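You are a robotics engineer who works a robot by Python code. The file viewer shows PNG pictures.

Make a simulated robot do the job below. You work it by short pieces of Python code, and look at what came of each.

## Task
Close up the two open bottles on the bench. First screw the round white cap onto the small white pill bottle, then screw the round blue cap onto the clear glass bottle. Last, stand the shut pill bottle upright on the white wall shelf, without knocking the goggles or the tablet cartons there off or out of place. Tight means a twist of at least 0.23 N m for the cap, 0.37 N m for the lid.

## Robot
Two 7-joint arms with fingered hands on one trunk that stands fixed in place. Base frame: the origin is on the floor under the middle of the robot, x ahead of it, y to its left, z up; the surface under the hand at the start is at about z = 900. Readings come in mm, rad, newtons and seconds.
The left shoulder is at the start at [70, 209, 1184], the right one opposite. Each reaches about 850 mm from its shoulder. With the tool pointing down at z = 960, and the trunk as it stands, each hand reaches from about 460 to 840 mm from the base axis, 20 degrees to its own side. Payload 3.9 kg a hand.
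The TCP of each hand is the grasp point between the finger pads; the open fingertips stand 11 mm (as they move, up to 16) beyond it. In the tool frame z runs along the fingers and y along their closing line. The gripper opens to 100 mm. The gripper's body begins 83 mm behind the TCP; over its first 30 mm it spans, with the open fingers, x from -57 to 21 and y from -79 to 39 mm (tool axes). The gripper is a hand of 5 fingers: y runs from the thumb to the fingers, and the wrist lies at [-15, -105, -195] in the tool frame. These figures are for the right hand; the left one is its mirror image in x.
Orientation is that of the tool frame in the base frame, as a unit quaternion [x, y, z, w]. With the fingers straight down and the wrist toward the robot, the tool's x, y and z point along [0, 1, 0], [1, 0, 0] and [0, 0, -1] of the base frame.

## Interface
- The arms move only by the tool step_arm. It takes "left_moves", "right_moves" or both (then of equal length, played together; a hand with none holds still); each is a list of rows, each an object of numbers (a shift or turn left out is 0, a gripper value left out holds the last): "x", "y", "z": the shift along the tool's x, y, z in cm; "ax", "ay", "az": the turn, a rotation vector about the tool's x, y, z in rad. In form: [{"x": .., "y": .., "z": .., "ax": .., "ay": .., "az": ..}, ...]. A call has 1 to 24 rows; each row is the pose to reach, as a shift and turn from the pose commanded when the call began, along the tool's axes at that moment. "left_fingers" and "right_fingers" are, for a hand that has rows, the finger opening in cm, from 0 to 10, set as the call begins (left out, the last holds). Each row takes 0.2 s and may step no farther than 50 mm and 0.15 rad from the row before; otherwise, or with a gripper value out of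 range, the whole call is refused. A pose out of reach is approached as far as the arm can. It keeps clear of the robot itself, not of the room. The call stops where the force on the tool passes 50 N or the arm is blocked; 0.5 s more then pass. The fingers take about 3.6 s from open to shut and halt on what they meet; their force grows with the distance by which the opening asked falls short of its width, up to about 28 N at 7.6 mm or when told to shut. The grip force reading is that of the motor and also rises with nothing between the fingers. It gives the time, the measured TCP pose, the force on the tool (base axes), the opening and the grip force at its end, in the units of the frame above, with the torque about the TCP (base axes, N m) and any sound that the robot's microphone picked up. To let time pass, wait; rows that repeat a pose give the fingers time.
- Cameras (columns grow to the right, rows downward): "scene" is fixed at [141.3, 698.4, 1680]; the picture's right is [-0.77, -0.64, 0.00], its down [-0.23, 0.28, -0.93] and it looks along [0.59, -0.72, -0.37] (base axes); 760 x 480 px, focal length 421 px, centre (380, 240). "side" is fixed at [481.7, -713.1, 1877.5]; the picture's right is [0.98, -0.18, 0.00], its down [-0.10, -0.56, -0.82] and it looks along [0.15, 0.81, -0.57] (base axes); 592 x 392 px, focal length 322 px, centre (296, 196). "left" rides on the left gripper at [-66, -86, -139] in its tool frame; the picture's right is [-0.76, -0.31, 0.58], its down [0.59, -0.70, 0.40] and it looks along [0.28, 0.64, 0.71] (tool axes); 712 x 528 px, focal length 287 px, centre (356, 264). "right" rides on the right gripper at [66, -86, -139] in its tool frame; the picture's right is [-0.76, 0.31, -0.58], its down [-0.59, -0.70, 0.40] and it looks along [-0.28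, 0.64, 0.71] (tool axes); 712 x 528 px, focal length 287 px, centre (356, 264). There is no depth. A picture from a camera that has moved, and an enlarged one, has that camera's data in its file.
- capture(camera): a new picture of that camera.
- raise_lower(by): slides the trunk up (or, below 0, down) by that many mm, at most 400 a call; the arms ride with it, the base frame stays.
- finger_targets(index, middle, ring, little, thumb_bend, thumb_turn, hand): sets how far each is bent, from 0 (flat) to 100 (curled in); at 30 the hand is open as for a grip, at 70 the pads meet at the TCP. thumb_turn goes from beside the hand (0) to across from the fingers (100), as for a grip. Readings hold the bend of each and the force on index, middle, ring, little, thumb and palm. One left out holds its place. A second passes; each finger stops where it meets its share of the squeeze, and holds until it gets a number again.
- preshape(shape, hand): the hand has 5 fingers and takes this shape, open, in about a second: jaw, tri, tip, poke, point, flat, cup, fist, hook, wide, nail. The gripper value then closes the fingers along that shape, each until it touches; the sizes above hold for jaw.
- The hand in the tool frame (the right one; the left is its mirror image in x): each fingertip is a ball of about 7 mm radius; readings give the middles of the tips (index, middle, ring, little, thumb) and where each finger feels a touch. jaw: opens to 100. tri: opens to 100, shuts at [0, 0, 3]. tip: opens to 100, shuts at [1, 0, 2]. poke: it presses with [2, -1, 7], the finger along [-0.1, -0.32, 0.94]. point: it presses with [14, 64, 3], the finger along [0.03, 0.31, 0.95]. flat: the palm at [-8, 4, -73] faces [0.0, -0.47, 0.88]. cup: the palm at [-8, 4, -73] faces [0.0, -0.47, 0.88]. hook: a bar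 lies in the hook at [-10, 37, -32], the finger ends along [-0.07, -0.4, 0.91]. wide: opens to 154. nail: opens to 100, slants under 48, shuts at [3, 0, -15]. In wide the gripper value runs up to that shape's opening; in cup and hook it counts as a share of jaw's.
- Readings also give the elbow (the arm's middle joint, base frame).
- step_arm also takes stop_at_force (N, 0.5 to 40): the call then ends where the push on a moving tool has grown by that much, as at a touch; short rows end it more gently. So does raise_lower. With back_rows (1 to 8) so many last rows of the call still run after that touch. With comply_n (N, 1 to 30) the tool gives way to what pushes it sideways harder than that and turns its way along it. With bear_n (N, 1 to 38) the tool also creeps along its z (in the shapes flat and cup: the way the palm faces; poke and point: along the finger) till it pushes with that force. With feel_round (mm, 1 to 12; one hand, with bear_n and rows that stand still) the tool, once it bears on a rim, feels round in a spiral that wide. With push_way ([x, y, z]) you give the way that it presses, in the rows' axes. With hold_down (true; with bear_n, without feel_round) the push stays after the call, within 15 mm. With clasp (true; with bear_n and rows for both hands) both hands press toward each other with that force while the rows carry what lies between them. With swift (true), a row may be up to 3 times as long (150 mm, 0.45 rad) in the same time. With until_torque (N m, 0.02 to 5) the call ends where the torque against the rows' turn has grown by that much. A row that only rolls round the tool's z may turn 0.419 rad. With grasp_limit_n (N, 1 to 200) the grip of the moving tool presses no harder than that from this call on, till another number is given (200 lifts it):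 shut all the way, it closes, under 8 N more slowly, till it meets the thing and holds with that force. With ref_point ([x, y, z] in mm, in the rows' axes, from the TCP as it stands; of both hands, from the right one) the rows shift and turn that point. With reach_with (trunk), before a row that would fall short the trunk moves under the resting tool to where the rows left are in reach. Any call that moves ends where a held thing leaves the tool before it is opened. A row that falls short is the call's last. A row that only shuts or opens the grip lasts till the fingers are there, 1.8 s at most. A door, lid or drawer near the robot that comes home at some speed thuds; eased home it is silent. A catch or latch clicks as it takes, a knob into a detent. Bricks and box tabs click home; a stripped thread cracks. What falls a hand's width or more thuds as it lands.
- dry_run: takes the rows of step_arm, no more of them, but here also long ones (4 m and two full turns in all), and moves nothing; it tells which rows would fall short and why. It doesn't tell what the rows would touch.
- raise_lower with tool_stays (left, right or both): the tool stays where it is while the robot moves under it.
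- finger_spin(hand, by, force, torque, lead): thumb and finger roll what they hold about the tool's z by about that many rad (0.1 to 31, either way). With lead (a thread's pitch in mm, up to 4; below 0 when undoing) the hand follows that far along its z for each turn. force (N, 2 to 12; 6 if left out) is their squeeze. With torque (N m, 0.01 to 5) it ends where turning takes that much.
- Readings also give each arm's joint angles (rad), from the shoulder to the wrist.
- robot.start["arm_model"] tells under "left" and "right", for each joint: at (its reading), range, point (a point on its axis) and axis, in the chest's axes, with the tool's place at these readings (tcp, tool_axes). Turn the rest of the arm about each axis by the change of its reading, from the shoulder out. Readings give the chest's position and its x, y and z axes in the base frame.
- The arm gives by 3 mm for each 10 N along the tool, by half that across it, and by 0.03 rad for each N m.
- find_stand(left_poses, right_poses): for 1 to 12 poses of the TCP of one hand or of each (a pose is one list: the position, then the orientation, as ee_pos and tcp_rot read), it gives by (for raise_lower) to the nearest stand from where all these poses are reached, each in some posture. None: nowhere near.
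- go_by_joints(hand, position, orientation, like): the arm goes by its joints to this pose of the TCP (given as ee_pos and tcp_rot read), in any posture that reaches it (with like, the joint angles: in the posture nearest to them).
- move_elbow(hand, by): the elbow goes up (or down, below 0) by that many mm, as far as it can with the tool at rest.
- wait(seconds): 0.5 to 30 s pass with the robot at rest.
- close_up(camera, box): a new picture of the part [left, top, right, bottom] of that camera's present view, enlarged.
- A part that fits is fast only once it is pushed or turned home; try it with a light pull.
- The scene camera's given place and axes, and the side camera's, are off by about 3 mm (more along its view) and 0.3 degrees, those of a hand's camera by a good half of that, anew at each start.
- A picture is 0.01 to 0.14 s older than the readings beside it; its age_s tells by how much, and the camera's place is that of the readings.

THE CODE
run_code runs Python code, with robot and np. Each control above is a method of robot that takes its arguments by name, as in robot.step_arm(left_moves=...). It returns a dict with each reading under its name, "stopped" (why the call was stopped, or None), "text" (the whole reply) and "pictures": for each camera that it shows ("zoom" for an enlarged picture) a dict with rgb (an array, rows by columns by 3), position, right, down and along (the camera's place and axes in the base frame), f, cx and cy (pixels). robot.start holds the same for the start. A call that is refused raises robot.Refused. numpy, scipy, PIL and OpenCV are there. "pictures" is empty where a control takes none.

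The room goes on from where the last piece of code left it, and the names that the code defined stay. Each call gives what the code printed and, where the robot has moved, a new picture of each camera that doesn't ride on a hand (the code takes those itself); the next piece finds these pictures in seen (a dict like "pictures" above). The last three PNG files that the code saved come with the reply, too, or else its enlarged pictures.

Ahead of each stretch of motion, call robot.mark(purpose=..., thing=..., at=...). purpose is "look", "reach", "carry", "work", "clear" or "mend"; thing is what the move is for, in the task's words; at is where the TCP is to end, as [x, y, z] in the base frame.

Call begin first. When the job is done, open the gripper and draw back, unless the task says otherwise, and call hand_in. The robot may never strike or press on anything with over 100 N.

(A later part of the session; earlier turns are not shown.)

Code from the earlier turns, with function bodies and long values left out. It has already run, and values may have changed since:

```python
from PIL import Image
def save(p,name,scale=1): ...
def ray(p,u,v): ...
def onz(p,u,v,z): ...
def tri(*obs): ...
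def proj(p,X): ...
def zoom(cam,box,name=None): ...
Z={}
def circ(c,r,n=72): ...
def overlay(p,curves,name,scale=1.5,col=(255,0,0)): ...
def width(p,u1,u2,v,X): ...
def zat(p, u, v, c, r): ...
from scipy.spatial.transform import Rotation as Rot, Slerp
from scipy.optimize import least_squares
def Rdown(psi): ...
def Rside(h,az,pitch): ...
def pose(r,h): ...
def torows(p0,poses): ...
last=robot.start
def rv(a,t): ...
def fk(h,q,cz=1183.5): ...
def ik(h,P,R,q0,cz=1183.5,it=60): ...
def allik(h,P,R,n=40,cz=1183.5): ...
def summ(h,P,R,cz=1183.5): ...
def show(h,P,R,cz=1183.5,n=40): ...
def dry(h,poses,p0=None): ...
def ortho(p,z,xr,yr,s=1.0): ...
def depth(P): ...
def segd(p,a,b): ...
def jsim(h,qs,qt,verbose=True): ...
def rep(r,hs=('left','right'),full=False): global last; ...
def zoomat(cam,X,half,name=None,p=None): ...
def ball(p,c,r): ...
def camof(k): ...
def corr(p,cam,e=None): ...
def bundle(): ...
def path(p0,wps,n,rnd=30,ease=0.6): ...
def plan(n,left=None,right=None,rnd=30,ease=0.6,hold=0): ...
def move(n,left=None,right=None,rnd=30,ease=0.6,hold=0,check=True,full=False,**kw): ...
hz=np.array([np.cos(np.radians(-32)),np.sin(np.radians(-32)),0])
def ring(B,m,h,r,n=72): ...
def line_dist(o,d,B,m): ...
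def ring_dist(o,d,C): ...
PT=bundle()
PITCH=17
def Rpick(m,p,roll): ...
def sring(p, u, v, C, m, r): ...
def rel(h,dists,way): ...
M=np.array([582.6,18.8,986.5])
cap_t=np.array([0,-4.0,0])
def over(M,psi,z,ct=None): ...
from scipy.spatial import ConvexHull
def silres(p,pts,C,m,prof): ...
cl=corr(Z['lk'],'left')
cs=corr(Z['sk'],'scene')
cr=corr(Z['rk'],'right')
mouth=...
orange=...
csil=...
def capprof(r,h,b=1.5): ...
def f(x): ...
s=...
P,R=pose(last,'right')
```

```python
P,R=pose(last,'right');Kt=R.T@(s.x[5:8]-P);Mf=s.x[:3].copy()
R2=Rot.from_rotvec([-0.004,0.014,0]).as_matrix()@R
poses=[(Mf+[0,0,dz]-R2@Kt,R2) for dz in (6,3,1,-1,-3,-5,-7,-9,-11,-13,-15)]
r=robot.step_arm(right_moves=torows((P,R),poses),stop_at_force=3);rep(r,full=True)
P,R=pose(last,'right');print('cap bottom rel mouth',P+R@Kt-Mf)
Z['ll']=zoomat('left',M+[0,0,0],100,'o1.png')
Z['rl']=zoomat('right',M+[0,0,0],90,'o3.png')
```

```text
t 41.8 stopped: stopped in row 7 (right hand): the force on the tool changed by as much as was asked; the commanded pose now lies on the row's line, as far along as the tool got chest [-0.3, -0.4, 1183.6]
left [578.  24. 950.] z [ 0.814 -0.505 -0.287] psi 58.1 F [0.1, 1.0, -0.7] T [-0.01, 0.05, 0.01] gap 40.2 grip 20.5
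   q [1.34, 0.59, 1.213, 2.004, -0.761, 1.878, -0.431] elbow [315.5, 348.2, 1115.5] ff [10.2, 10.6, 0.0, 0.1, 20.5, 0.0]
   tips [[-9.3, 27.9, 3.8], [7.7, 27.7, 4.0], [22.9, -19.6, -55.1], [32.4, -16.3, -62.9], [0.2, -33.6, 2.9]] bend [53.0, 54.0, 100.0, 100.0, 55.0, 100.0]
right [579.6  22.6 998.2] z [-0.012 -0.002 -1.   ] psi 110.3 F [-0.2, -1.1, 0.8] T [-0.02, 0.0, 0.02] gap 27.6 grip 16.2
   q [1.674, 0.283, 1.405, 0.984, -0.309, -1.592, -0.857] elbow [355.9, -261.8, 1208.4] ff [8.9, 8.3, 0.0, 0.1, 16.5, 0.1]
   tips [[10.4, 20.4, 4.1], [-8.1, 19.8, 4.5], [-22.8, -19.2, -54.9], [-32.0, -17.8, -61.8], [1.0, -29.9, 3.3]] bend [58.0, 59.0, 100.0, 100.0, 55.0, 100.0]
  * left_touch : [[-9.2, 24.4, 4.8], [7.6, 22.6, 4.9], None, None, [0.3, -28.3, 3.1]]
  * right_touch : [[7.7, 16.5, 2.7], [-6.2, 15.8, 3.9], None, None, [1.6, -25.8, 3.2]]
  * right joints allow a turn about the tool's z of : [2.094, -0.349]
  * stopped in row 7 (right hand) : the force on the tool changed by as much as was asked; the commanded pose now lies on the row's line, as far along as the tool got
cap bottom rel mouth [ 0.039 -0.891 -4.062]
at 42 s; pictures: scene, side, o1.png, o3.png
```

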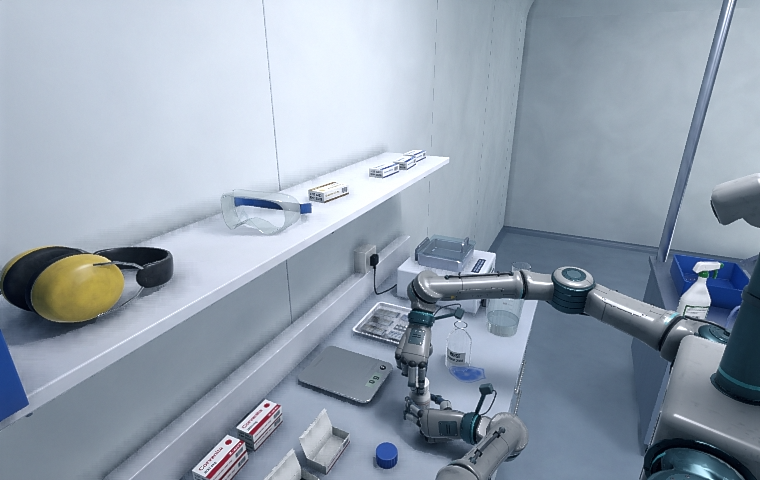

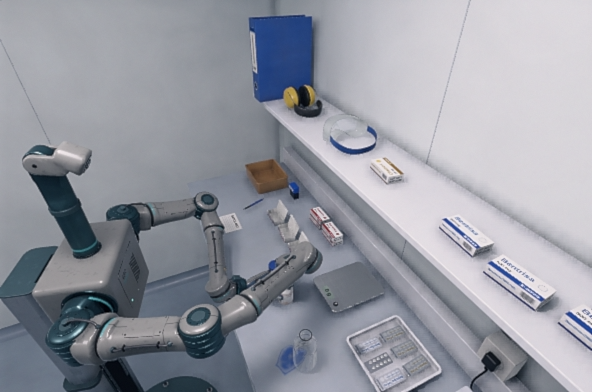

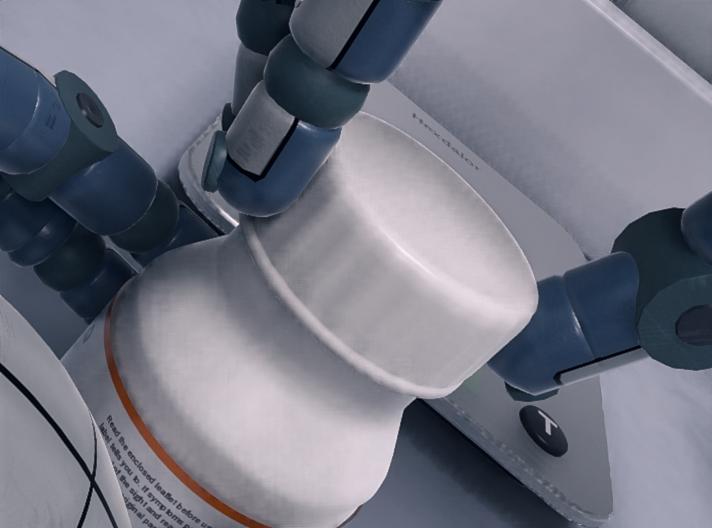

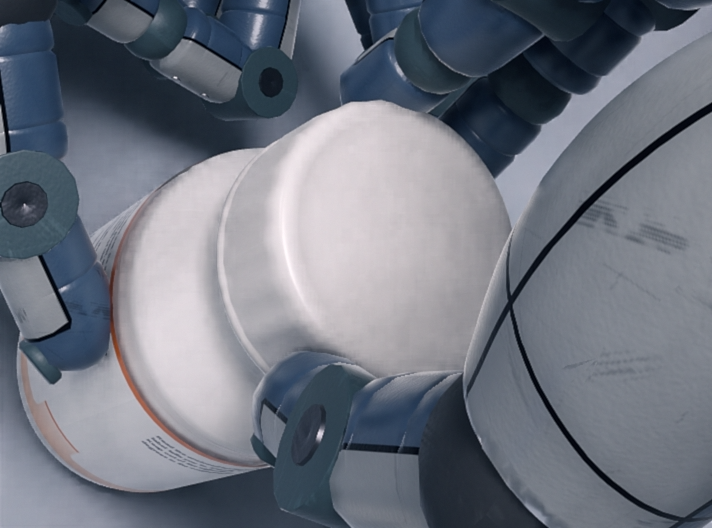

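```python
def turnrows(Kt,ang,n,ease=0.0,dz=0):
    P,R=pose(last,'right');C=P+R@Kt;ps=[]
    for i in range(1,n+1):
        u=i/n;u=(1-ease)*u+ease*(3*u*u-2*u**3);Rn=Rot.from_rotvec([0,0,-ang*u]).as_matrix()@R
        d=R.T@(C-Rn@Kt+[0,0,dz*u]-P)/10;a=R.T@np.array([0,0,-ang*u])
        ps.append(dict(x=float(d[0]),y=float(d[1]),z=float(d[2]),ax=float(a[0]),ay=float(a[1]),az=float(a[2])))
    return ps
robot.mark(purpose='work',thing='round white cap',at=[583,13,996])
r=robot.step_arm(right_moves=turnrows(Kt,3.12,22),bear_n=5,until_torque=0.22);rep(r,full=True)
P,R=pose(last,'right');print('cap bottom rel mouth',P+R@Kt-Mf)
Z['lm']=zoomat('left',M,100,'o1.png')
Z['rm']=zoomat('right',M,90,'o3.png')
```

```text
t 46.1 stopped: stopped in row 17 (right hand): the arm was blocked (arm near the robot's body); the commanded pose is now the measured one chest [-0.4, -0.7, 1183.7]
left [578.2  23.3 950.4] z [ 0.814 -0.507 -0.285] psi 58.0 F [1.1, 0.6, -0.2] T [0.04, -0.04, 0.03] gap 40.2 grip 20.0
   q [1.342, 0.588, 1.213, 2.004, -0.763, 1.88, -0.431] elbow [315.5, 348.2, 1115.5] ff [10.4, 9.6, 0.0, 0.1, 19.0, 0.0]
   tips [[-7.4, 28.5, 4.1], [10.2, 27.3, 4.0], [22.9, -19.6, -55.1], [32.4, -16.3, -62.9], [-1.1, -32.8, 3.0]] bend [53.0, 54.0, 100.0, 100.0, 55.0, 100.0]
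right [586.1  16.4 997.9] z [-0.002  0.016 -1.   ] psi -14.7 F [-0.8, 1.2, 0.2] T [0.01, -0.01, 0.01] gap 28.4 grip 16.4
   q [2.531, -0.279, 0.443, 1.628, -0.799, -0.658, 1.705] elbow [248.5, -116.3, 1395.4] ff [9.7, 8.2, 0.0, 0.1, 16.9, 0.1]
   tips [[9.1, 19.4, 4.6], [-8.3, 19.4, 4.2], [-22.8, -19.2, -54.9], [-32.0, -17.8, -61.8], [4.0, -31.2, 3.1]] bend [59.0, 60.0, 100.0, 100.0, 55.0, 99.0]
  * left_touch : [[-8.9, 23.4, 5.3], [8.6, 22.4, 4.8], None, None, [-1.4, -28.1, 5.3]]
  * right_touch : [[8.0, 14.6, 2.9], [-6.7, 15.2, 3.4], None, None, [1.0, -25.9, 2.2]]
  * right joints allow a turn about the tool's z of : [0.0, -2.618]
  * stops so far : 1
  * stopped in row 17 (right hand) : the arm was blocked (arm near the robot's body); the commanded pose is now the measured one
cap bottom rel mouth [-1.108 -0.499 -4.315]
at 46 s; pictures: scene, side, o1.png, o3.png
```

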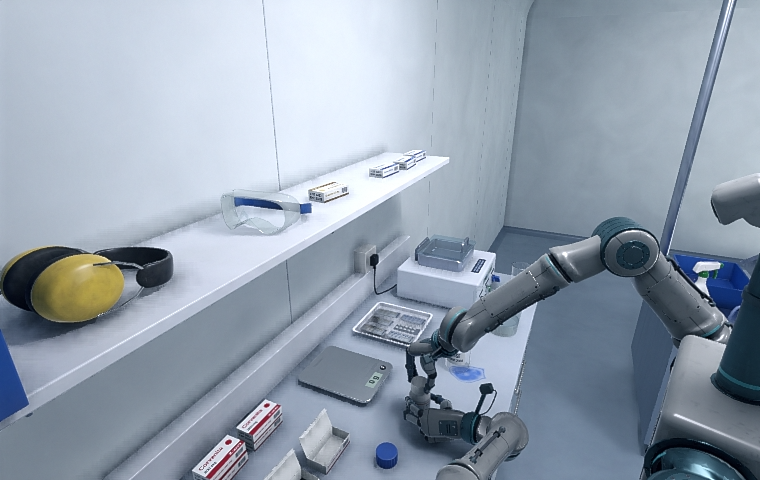

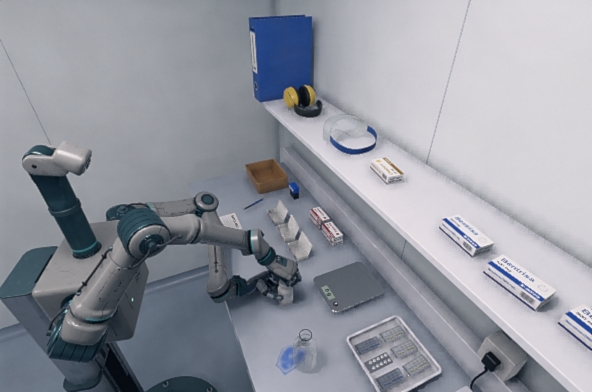

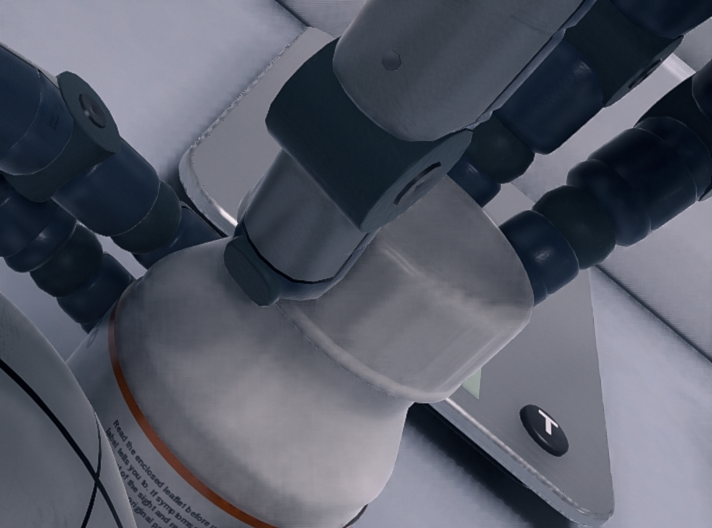

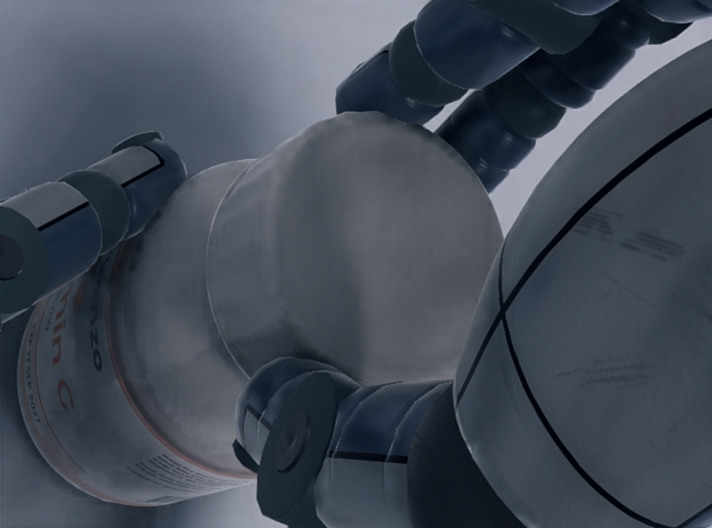

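```python
P,R=pose(last,'right');Cc=np.array([581.2,17.6,0]);zg=P[2]-0.3
def regrip(Cc,psi1,z,opening,ct=(0,-4.0),n=17,limit=20):
    P,R=pose(last,'right');psi0=np.degrees(np.arctan2(R[1,1],R[0,1]));ps=[]
    for i in range(1,n+1):
        u=i/n;u=0.85*u+0.15*(3*u*u-2*u**3)
        ps.append(over(Cc,psi0+(psi1-psi0)*u,P[2]+(z-P[2])*u,np.array(ct)*(1-0.7*np.sin(np.pi*u))))
    rows=[{}]+torows((P,R),ps)
    t=robot.dry_run(right_moves=rows)['text'].split('\n')[0];print(t)
    assert 'every row' in t
    r=robot.step_arm(right_moves=rows,right_fingers=opening);rep(r,('right',),True);return r
r=regrip(Cc,112,zg,6.2,n=18)
Z['ln']=zoomat('left',M,100,'o1.png')
Z['rn']=zoomat('right',M,90,'o3.png')
print(robot.dry_run(right_moves=turnrows(np.array([0,-4.,0]),3.3,24,dz=-1.5))['text'])
```

```text
every row is in reach
t 51.0 stopped: None chest [-0.3, -0.4, 1183.7]
right [581.2  19.6 997.6] z [-0.003  0.004 -1.   ] psi 112.0 F [-0.6, -0.1, -0.7] T [-0.01, 0.0, -0.05] gap 62.2 grip 0.1
   q [1.67, 0.281, 1.403, 0.972, -0.298, -1.606, -0.892] elbow [351.3, -261.9, 1205.3] ff [0.0, 0.0, 0.0, 0.0, 0.0, 0.1]
   tips [[9.1, 38.6, 3.8], [-8.4, 39.0, 4.1], [-23.9, -16.8, -40.8], [-33.5, -16.5, -48.6], [-0.1, -39.1, 3.4]] bend [45.0, 45.0, 93.0, 96.0, 44.0, 99.0]
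  * left_touch : [[-7.8, 23.9, 4.9], [9.3, 23.1, 5.5], None, None, [0.1, -27.9, 3.3]]
  * right joints allow a turn about the tool's z of : [2.094, -0.524]
  * stops so far : 1
every row is in reach
right fingertips at the last pose, as now bent (base frame): [[601.0, -23.0, 992.0], [583.0, -26.0, 991.0], [556.0, 25.0, 1036.0], [547.0, 22.0, 1044.0], [574.0, 51.0, 992.0]]
at 51 s; pictures: scene, side, o1.png, o3.png
```

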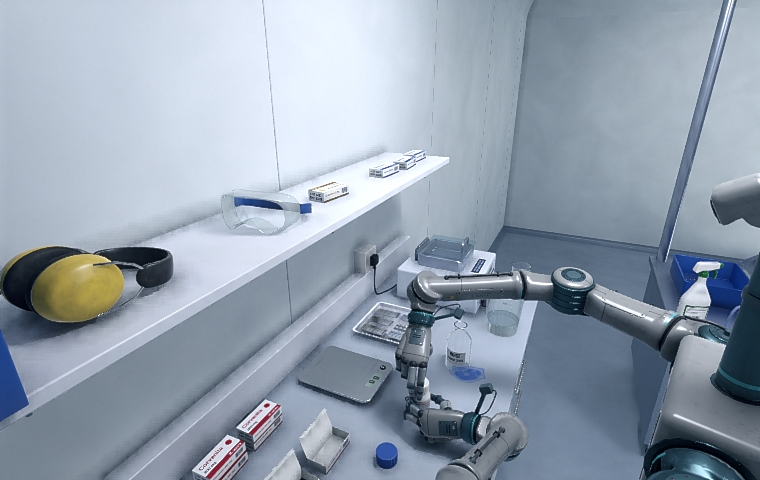

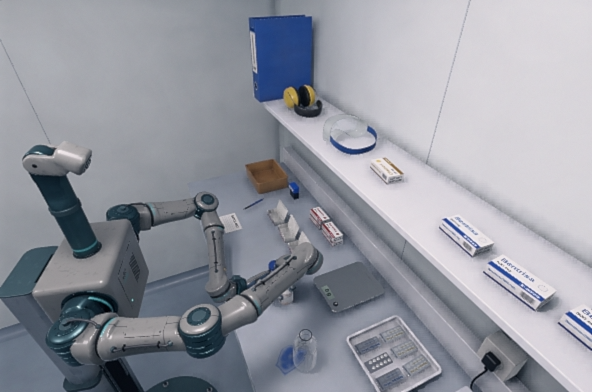

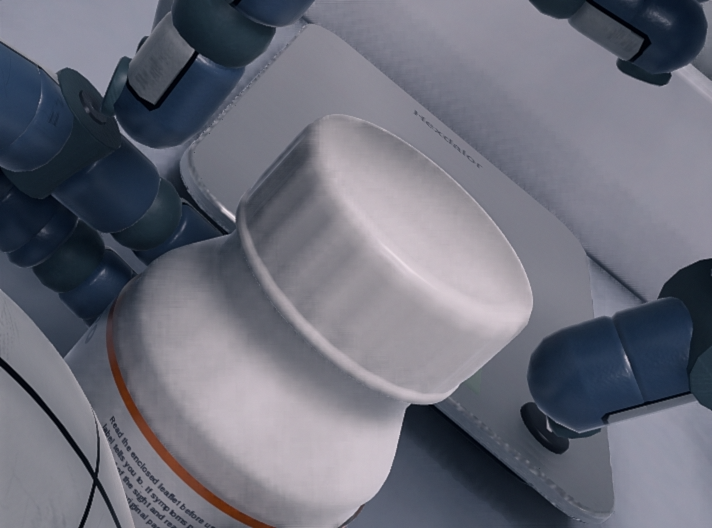

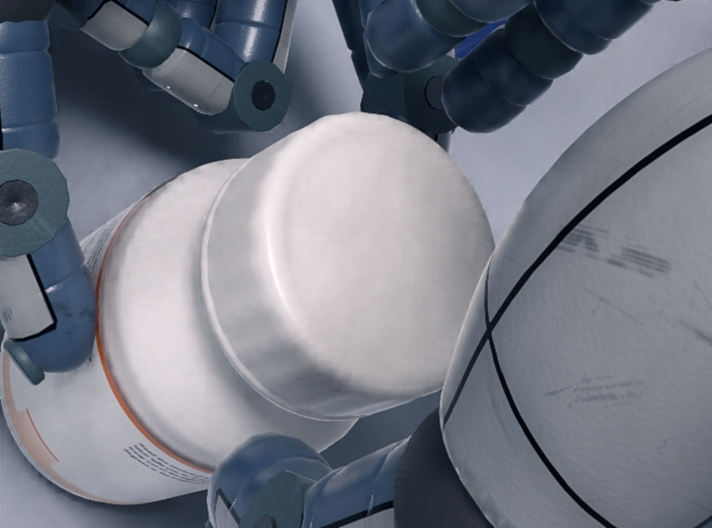

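```python
offL=s.x[12:15].copy();offR=s.x[18:21].copy()
cl=corr(Z['ln'],'left');cr=corr(Z['rn'],'right')
def f(x):
    k=np.array([x[3],x[4],1.]);k/=np.linalg.norm(k)
    return silres(cl,[(236,218),(275,160),(332,114),(400,135),(470,195),(525,270),(529,322),(480,366),(425,404),(340,372),(268,297)],x[:3]+offL,k,capprof(21.53,18))+silres(cr,[(201,262),(212,205),(215,330),(265,395),(345,420),(420,399),(270,147),(355,112),(430,140),(485,212)],x[:3]+offR,k,capprof(21.53,18))
s2=least_squares(f,np.r_[Mf-[0,0,5],0,0],x_scale=[1,1,1,.02,.02]);print(s2.x,np.round(s2.fun,1),'rel mouth',s2.x[:3]-Mf)
P,R=pose(last,'right');Kt=R.T@(s2.x[:3]-P);print('Kt',Kt)
d=(Kt-np.array([0,-4.5,13.5]))/10
r=robot.step_arm(right_moves=[dict(x=float(d[0]),y=float(d[1]),z=float(d[2]))]*2,right_fingers=0,grasp_limit_n=20);rep(r,full=True)
```

```text
[581.407  17.61  982.849  -0.019  -0.006] [ 0.5  0.6  0.4  0.6  0.1  0.2 -0.3 -0.6 -0.3 -0.3 -0.4  0.5  0.7  0.4  0.4  0.4  0.5  0.4 -0.  -0.5 -0.5] rel mouth [-0.228 -0.657 -5.026]
Kt [ 0.536 -1.986 14.743]
t 51.9 stopped: None chest [-0.3, -0.4, 1183.8]
left [578.2  23.8 950.5] z [ 0.814 -0.507 -0.284] psi 58.0 F [0.0, 0.8, 1.6] T [0.01, -0.02, 0.02] gap 40.0 grip 19.8
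   q [1.342, 0.59, 1.213, 2.004, -0.761, 1.878, -0.431] elbow [315.5, 348.2, 1115.5] ff [10.0, 10.4, 0.1, 0.0, 19.8, 0.0]
   tips [[-7.4, 28.5, 4.1], [9.0, 26.7, 4.1], [22.9, -19.6, -55.1], [32.4, -16.3, -62.9], [0.3, -32.7, 3.2]] bend [53.0, 54.0, 100.0, 100.0, 55.0, 100.0]
right [578.7  23.2 996.1] z [-0.002  0.002 -1.   ] psi 111.9 F [-0.2, -0.9, -0.3] T [0.03, 0.0, 0.01] gap 45.7 grip 0.0
   q [1.672, 0.278, 1.4, 0.979, -0.304, -1.595, -0.888] elbow [351.3, -261.9, 1205.3] ff [0.0, 0.0, 0.1, 0.1, 0.9, 0.1]
   tips [[8.9, 23.2, 3.4], [-8.6, 27.3, 4.0], [-23.9, -16.8, -40.8], [-33.5, -16.5, -48.6], [-0.4, -33.2, 2.7]] bend [57.0, 54.0, 93.0, 96.0, 50.0, 100.0]
  * left_touch : [[-9.0, 24.1, 4.4], [9.4, 23.2, 5.1], None, None, [1.0, -27.8, 3.8]]
  * right_touch : [None, None, None, None, [0.7, -25.6, 3.2]]
  * right joints allow a turn about the tool's z of : [2.094, -0.524]
  * stops so far : 1
at 52 s; pictures: scene, side
```

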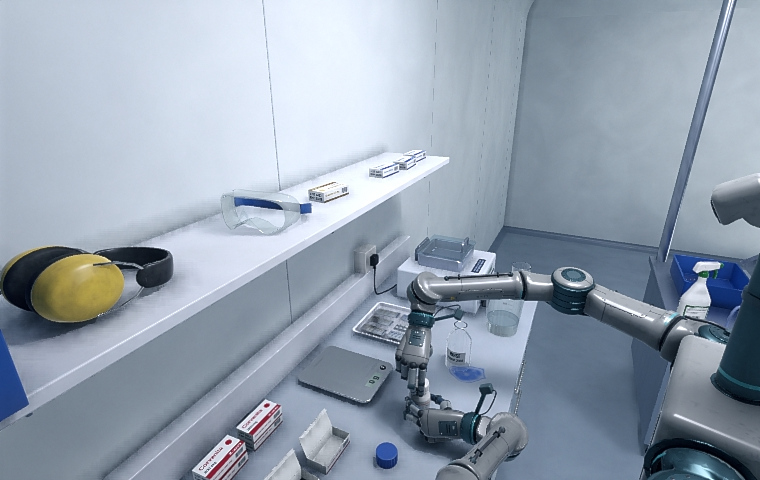

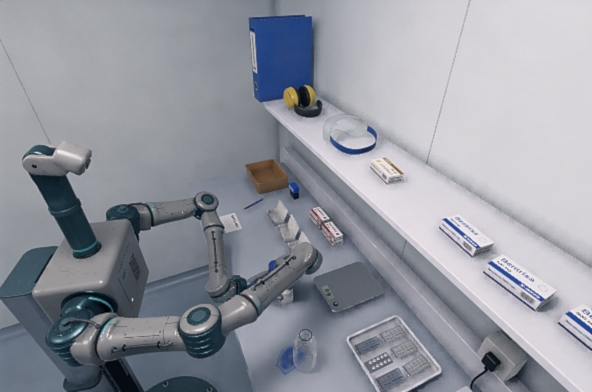

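```python
P,R=pose(last,'right');Kt=R.T@(s2.x[:3]-P);print(Kt)
r=robot.step_arm(right_moves=[{},{}]+turnrows(Kt,3.1,22,dz=-1.8),right_fingers=0,until_torque=0.2);rep(r,full=True)
P,R=pose(last,'right');print('cap bottom rel mouth',P+R@Kt-Mf)
Z['lo']=zoomat('left',M,100,'o1.png')
Z['ro']=zoomat('right',M,90,'o3.png')
```

```text
[-0.448 -6.227 13.235]
t 56.8 stopped: stopped in row 20 (right hand): the torque grew by the amount asked; the commanded pose is now the measured one chest [-0.1, -0.4, 1184.1]
left [576.5  21.9 951.2] z [ 0.805 -0.519 -0.286] psi 57.2 F [2.8, 0.0, 0.5] T [-0.01, 0.03, -0.24] gap 40.7 grip 19.8
   q [1.34, 0.595, 1.215, 2.004, -0.756, 1.852, -0.422] elbow [314.7, 348.2, 1113.5] ff [10.7, 10.0, 0.0, 0.0, 19.4, 0.0]
   tips [[-7.4, 28.5, 4.1], [8.4, 28.0, 5.0], [22.9, -19.6, -55.1], [32.4, -16.3, -62.9], [0.7, -32.1, 2.8]] bend [53.0, 53.0, 100.0, 100.0, 55.0, 100.0]
right [587.2  15.5 995.1] z [ 0.003  0.002 -1.   ] psi -24.1 F [-1.2, -0.8, -0.8] T [0.01, 0.06, 0.25] gap 30.7 grip 19.5
   q [2.435, -0.208, 0.552, 1.567, -0.899, -0.93, 1.998] elbow [268.0, -134.8, 1378.6] ff [8.8, 9.4, 0.0, 0.0, 19.8, 0.0]
   tips [[9.9, 18.4, 3.9], [-9.1, 20.4, 4.2], [-23.2, -19.2, -54.5], [-31.5, -16.5, -63.7], [-3.4, -30.6, 2.4]] bend [62.0, 60.0, 100.0, 100.0, 58.0, 100.0]
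  * left_touch : [[-7.9, 24.4, 4.1], [9.0, 23.1, 5.3], None, None, [0.1, -27.3, 2.9]]
  * right_touch : [[6.9, 15.0, 2.8], [-7.0, 15.1, 4.6], None, None, [-3.9, -26.6, 3.3]]
  * right joints allow a turn about the tool's z of : [0.175, -2.793]
  * stops so far : 1
  * stopped in row 20 (right hand) : the torque grew by the amount asked; the commanded pose is now the measured one
cap bottom rel mouth [-0.259 -0.606 -6.026]
at 57 s; pictures: scene, side, o1.png, o3.png
```

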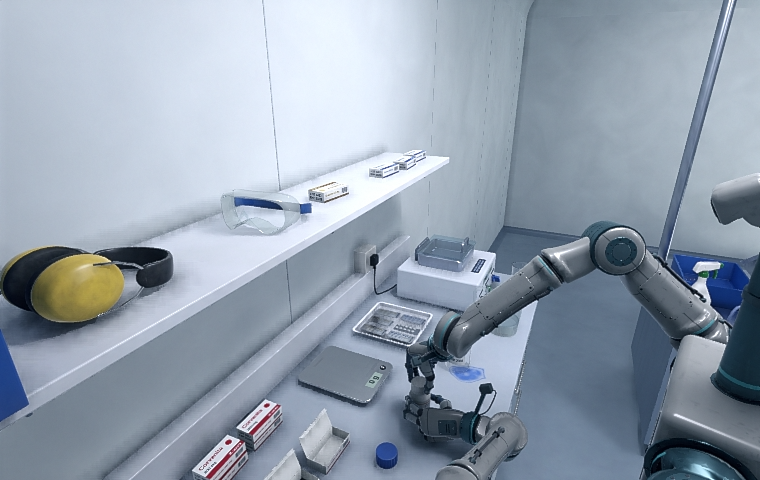

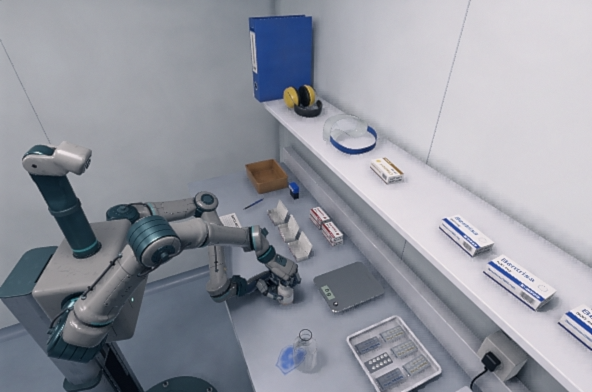

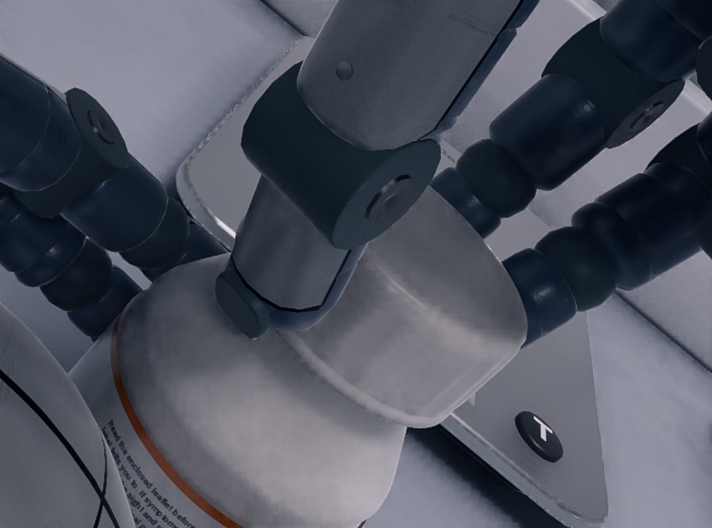

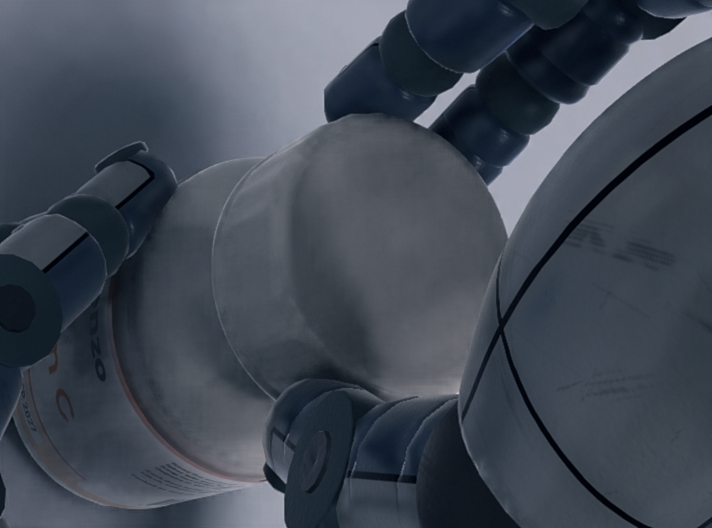

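```python
def bright(p,name,g=2.0):
    a=np.asarray(p['rgb']).astype(float)/255;Image.fromarray((np.clip(a*g,0,1)**0.9*255).astype(np.uint8)).save(name)
Z['lo2']=zoomat('left',M-[0,0,25],120);bright(Z['lo2'],'o1.png')
Z['so']=zoomat('scene',M-[0,0,15],63);bright(Z['so'],'o2.png',1.4)
Z['do']=zoomat('side',M-[0,0,25],49);bright(Z['do'],'o3.png',1.5)
print(robot.dry_run(right_moves=turnrows(Kt,0.6,12))['text'])
```

```text
every row is in reach
right fingertips at the last pose, as now bent (base frame): [[603.0, 3.0, 990.0], [588.0, -9.0, 990.0], [555.0, 17.0, 1049.0], [548.0, 11.0, 1057.0], [565.0, 37.0, 991.0]]
at 57 s; pictures: scene, side, o1.png, o2.png, o3.png
```

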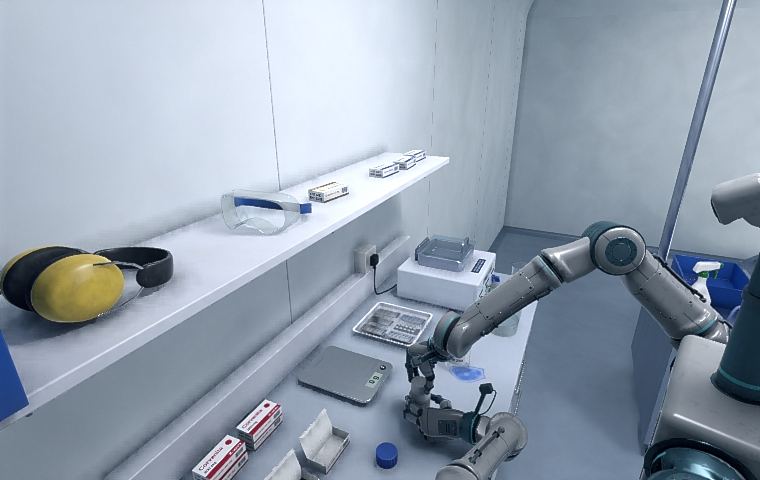

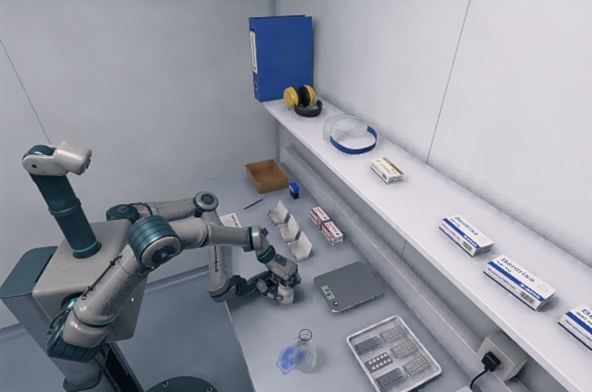

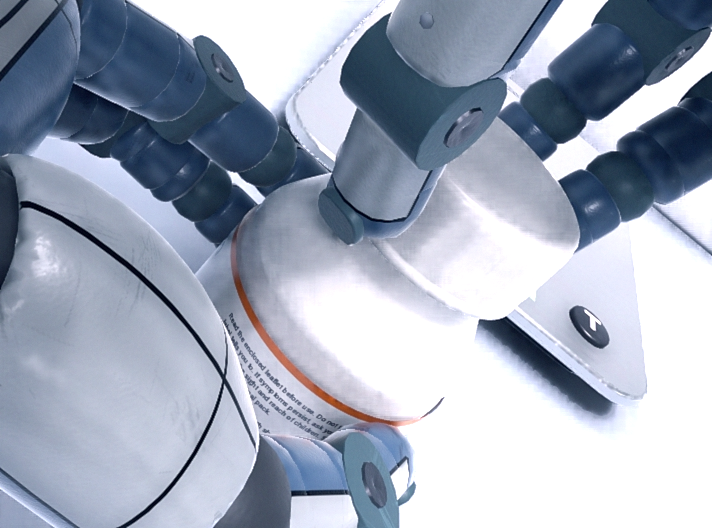

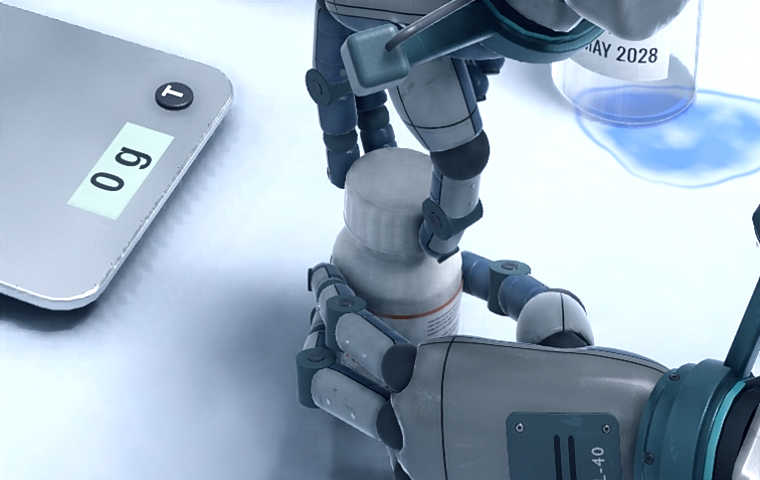

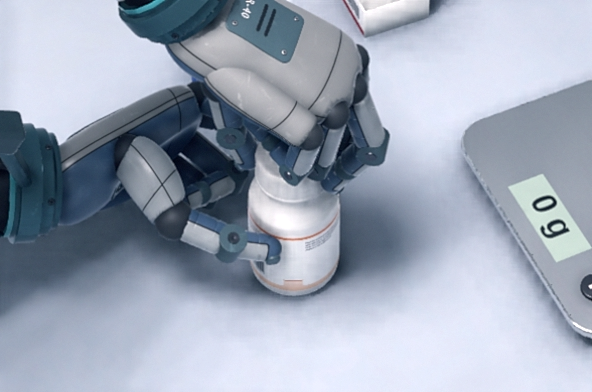

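```python
r=robot.step_arm(right_moves=turnrows(Kt,0.45,15,dz=-0.3),until_torque=0.12);rep(r,full=True)
P,R=pose(last,'right');print('cap bottom rel mouth',P+R@Kt-Mf)
Z['lp']=zoomat('left',M-[0,0,25],120);bright(Z['lp'],'o1.png',1.6)
```

```text
t 58.1 stopped: stopped in row 3 (right hand): the torque grew by the amount asked; the commanded pose is now the measured one chest [-0.5, 0.4, 1184.1]
left [576.6  21.8 950.9] z [ 0.799 -0.53  -0.285] psi 56.4 F [1.3, 1.9, -0.4] T [-0.04, 0.03, -0.33] gap 40.8 grip 19.9
   q [1.34, 0.606, 1.215, 2.009, -0.75, 1.826, -0.41] elbow [312.7, 347.7, 1118.3] ff [10.8, 10.3, 0.0, 0.0, 19.2, 0.1]
   tips [[-7.4, 28.5, 4.1], [8.4, 28.0, 5.0], [22.9, -19.6, -55.1], [32.4, -16.3, -62.9], [0.2, -31.9, 2.8]] bend [53.0, 53.0, 100.0, 100.0, 55.0, 100.0]
right [587.   15.1 995.3] z [ 0.003 -0.001 -1.   ] psi -26.8 F [-1.3, -0.8, -0.9] T [0.0, 0.07, 0.36] gap 30.4 grip 20.2
   q [2.417, -0.202, 0.569, 1.548, -0.887, -0.99, 2.049] elbow [274.2, -135.5, 1378.1] ff [10.8, 10.1, 0.0, 0.0, 20.7, 0.0]
   tips [[10.2, 20.2, 4.1], [-9.1, 20.4, 4.2], [-23.2, -19.2, -54.5], [-31.5, -16.5, -63.7], [-0.9, -31.4, 3.6]] bend [60.0, 60.0, 100.0, 100.0, 58.0, 100.0]
  * left_touch : [[-8.7, 24.1, 4.1], [8.1, 23.4, 4.7], None, None, [-0.3, -26.5, 2.0]]
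  * right_touch : [[6.1, 15.6, 3.7], [-7.4, 15.5, 4.4], None, None, [-1.7, -26.1, 2.4]]
  * right joints allow a turn about the tool's z of : [0.175, -2.793]
  * stops so far : 1
  * stopped in row 3 (right hand) : the torque grew by the amount asked; the commanded pose is now the measured one
cap bottom rel mouth [-0.358 -0.766 -5.828]
at 58 s; pictures: scene, side, o1.png
```

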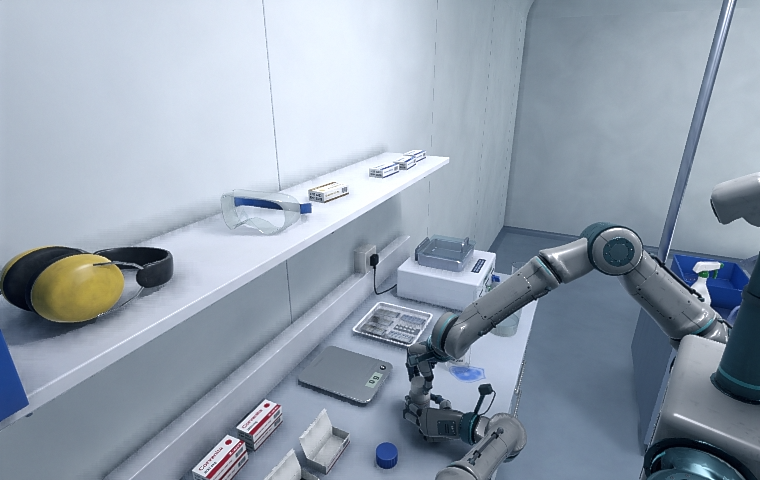

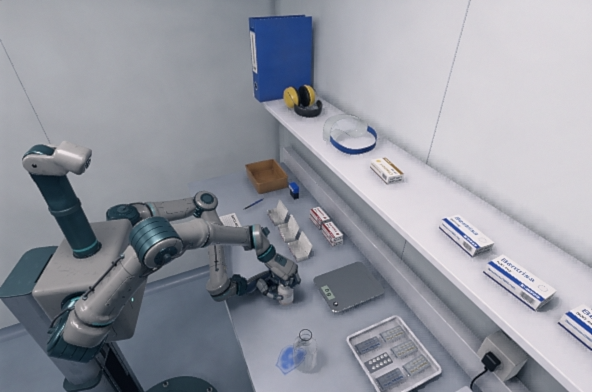

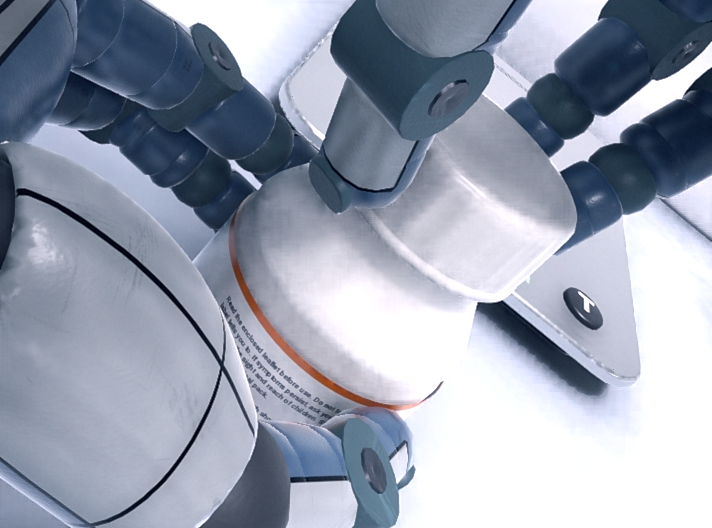

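```python
robot.mark(purpose='clear',thing='round white cap',at=[583,25,1050])
P,R=pose(last,'right');PLpill=pose(last,'left')
rows=[{}]+plan(5,right=[(P+[-2,1,30],R),([583,25,1050],Rdown(-15))],rnd=12)['right_moves']
r=robot.step_arm(right_moves=rows,right_fingers=6.6);rep(r,full=True)
Z['lq']=zoomat('left',M-[0,0,10],110,'o1.png')
Z['sq']=zoomat('scene',M-[0,0,15],63,'o2.png')
Z['rq']=robot.capture(camera='right')['pictures']['right'];save(Z['rq'],'o3.png')
```

```text
t 60.5 stopped: None chest [-0.6, 0.6, 1184.1]
left [576.6  22.  951.2] z [ 0.804 -0.521 -0.286] psi 57.0 F [-0.6, -0.3, -0.4] T [0.0, 0.01, 0.02] gap 40.5 grip 20.1
   q [1.34, 0.597, 1.215, 2.004, -0.754, 1.845, -0.419] elbow [314.3, 349.5, 1118.2] ff [9.8, 10.4, 0.0, 0.0, 20.6, 0.0]
   tips [[-7.4, 28.5, 4.1], [9.9, 26.8, 3.6], [22.9, -19.6, -55.1], [32.4, -16.3, -62.9], [0.4, -32.4, 3.1]] bend [53.0, 54.0, 100.0, 100.0, 55.0, 100.0]
right [ 582.4   25.5 1048.2] z [ 0.004 -0.002 -1.   ] psi -15.7 F [-0.3, 0.1, 0.4] T [0.04, -0.02, 0.0] gap 66.6 grip 0.1
   q [2.498, -0.077, 0.661, 1.595, -0.92, -0.986, 1.836] elbow [259.5, -167.3, 1398.1] ff [0.0, 0.0, 0.0, 0.0, 0.0, 0.0]
   tips [[8.9, 40.1, 4.2], [-8.9, 40.7, 4.3], [-23.0, -17.2, -41.4], [-33.3, -15.0, -48.8], [0.0, -41.2, 2.7]] bend [44.0, 43.0, 94.0, 96.0, 43.0, 99.0]
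  * left_touch : [[-7.5, 24.5, 3.6], [8.9, 23.2, 5.1], None, None, [-0.5, -27.5, 3.4]]
  * right joints allow a turn about the tool's z of : [0.349, -2.618]
  * stops so far : 1
at 60 s; pictures: scene, side, o1.png, o2.png, o3.png
```

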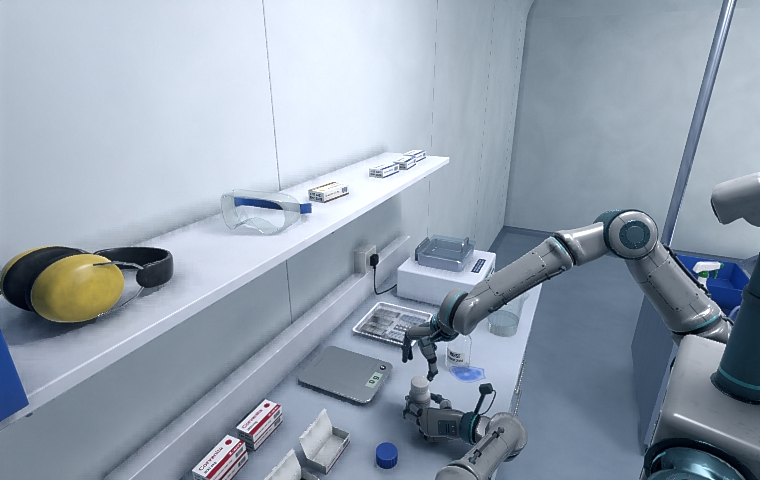

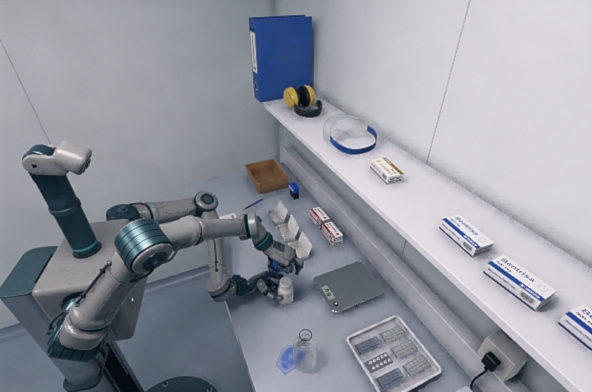

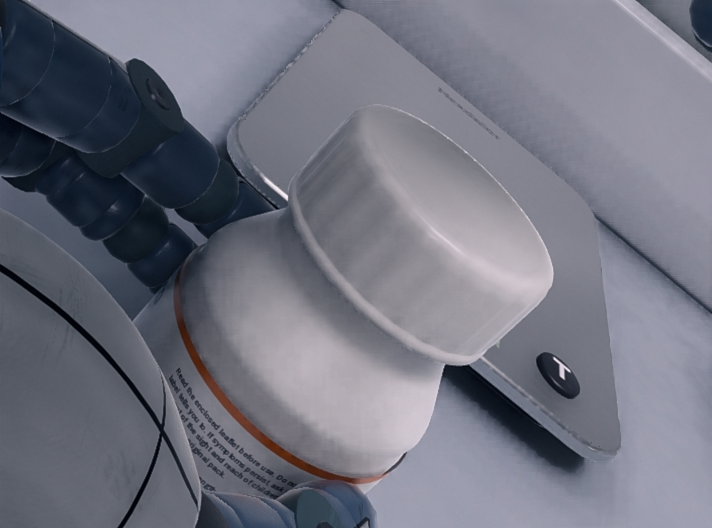

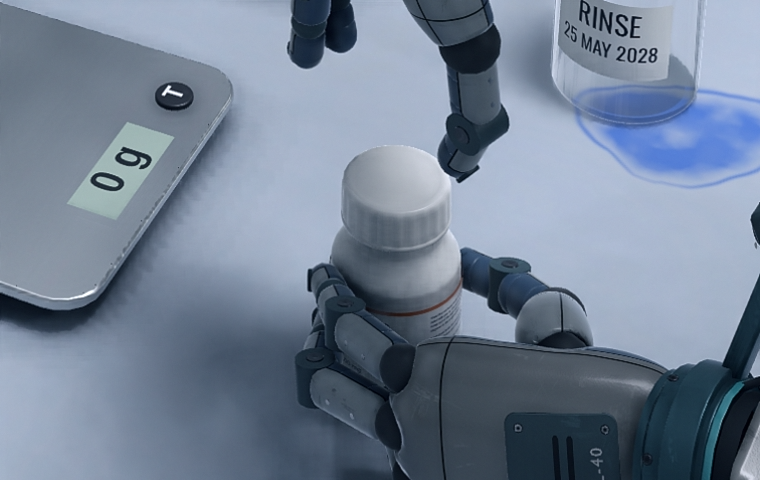

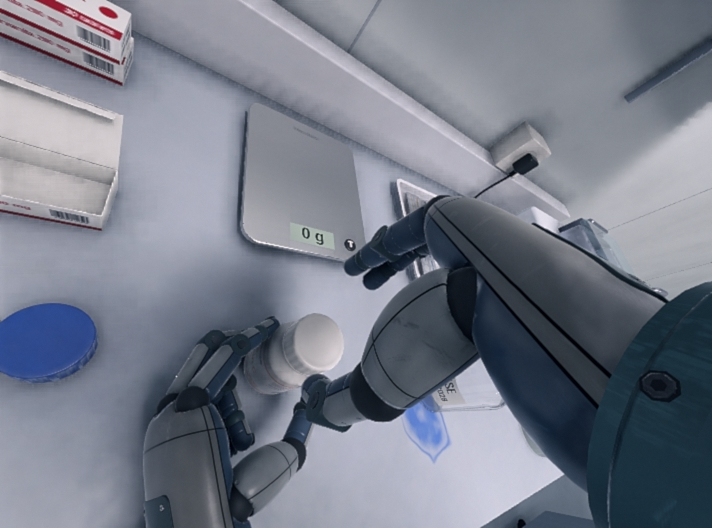

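```python
P,R=pose(last,'left');AZG=-50;RG=Rside('left',AZG,PITCH);hg=np.array([np.cos(np.radians(AZG)),np.sin(np.radians(AZG)),0])
GL=np.array([603.3,-210.4,957.]);GG=GL-4*hg+2*RG[:,1]
P1=P-[0,0,1.0]
lp=[(P1,R)]*4+path((P1,R),[(P-62*hz+[0,0,10],R),([490,-25,968],Rside('left',-42,PITCH)),(GG-100*hg+[0,0,8],RG),(GG-58*hg+[0,0,3],RG)],20,rnd=30)
rp=path(pose(last,'right'),[([562,160,1055],Rdown(42)),over(PT['blue'],45,1030,(0,-3))],24)
a=dict(left_moves=torows((P,R),lp),right_moves=torows(pose(last,'right'),rp))
tp=np.array([[-8,55,0],[9,56,4],[0,-57,3]])
print([int(min(np.linalg.norm((p+r_@t)[:2]-[581,18]) for t in tp)) for p,r_ in lp])
t=robot.dry_run(**a)['text'].split('\n')[0];print(t);assert 'every row' in t
robot.mark(purpose='reach',thing='clear glass bottle and round blue cap',at=GG.round(0).tolist())
r=robot.step_arm(**a,left_fingers=9.6);rep(r,full=True)
Z['lr']=robot.capture(camera='left')['pictures']['left']
gl=[circ([GL[0],GL[1],z],r_) for z,r_ in [(1036.3,18.8),(1013,18.8),(987,35),(903,35)]]
overlay(corr(Z['lr'],'left'),gl,'o1.png',1.5)
Z['rr']=zoomat('right',PT['blue'],90);overlay(corr(Z['rr'],'right'),[circ(PT['blue'],23.5),circ(PT['blue']-[0,0,25],23.8)],'o2.png',1)
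```

```text
[56, 56, 56, 56, 56, 59, 64, 69, 72, 69, 61, 51, 47, 45, 47, 54, 66, 80, 95, 109, 121, 132, 140, 147]
every row is in reach
t 65.6 stopped: None chest [-0.0, -0.7, 1185.7]
left [ 566.7 -164.2  959.8] z [ 0.618 -0.733 -0.285] psi 40.1 F [0.6, 0.5, -0.5] T [0.0, -0.01, 0.0] gap 95.0 grip 0.0
   q [1.286, 0.204, 1.312, 1.723, -0.63, 1.609, -0.44] elbow [343.9, 238.2, 1099.8] ff [0.1, 0.0, 0.0, 0.0, 0.0, 0.0]
   tips [[-7.1, 54.1, 1.1], [8.9, 55.1, 2.9], [23.4, -16.8, -41.9], [33.4, -16.1, -49.1], [-0.1, -55.7, 3.0]] bend [32.0, 32.0, 94.0, 96.0, 32.0, 98.0]
right [ 561.9  172.2 1030.6] z [-0.008  0.001 -1.   ] psi 45.1 F [0.8, 0.1, -0.1] T [-0.01, -0.03, 0.0] gap 66.6 grip 0.1
   q [2.068, 0.037, 1.072, 1.365, -1.049, -0.778, 0.696] elbow [332.4, -196.6, 1308.9] ff [0.0, 0.0, 0.0, 0.0, 0.0, 0.0]
   tips [[8.9, 40.1, 4.2], [-8.9, 40.7, 4.3], [-23.0, -17.2, -41.4], [-33.3, -15.0, -48.8], [0.0, -41.2, 2.7]] bend [44.0, 43.0, 94.0, 96.0, 43.0, 99.0]
  * left joints allow a turn about the tool's z of : [2.269, -5.061]
  * right joints allow a turn about the tool's z of : [0.698, -1.222]
  * stops so far : 1
at 66 s; pictures: scene, side, o1.png, o2.png
```

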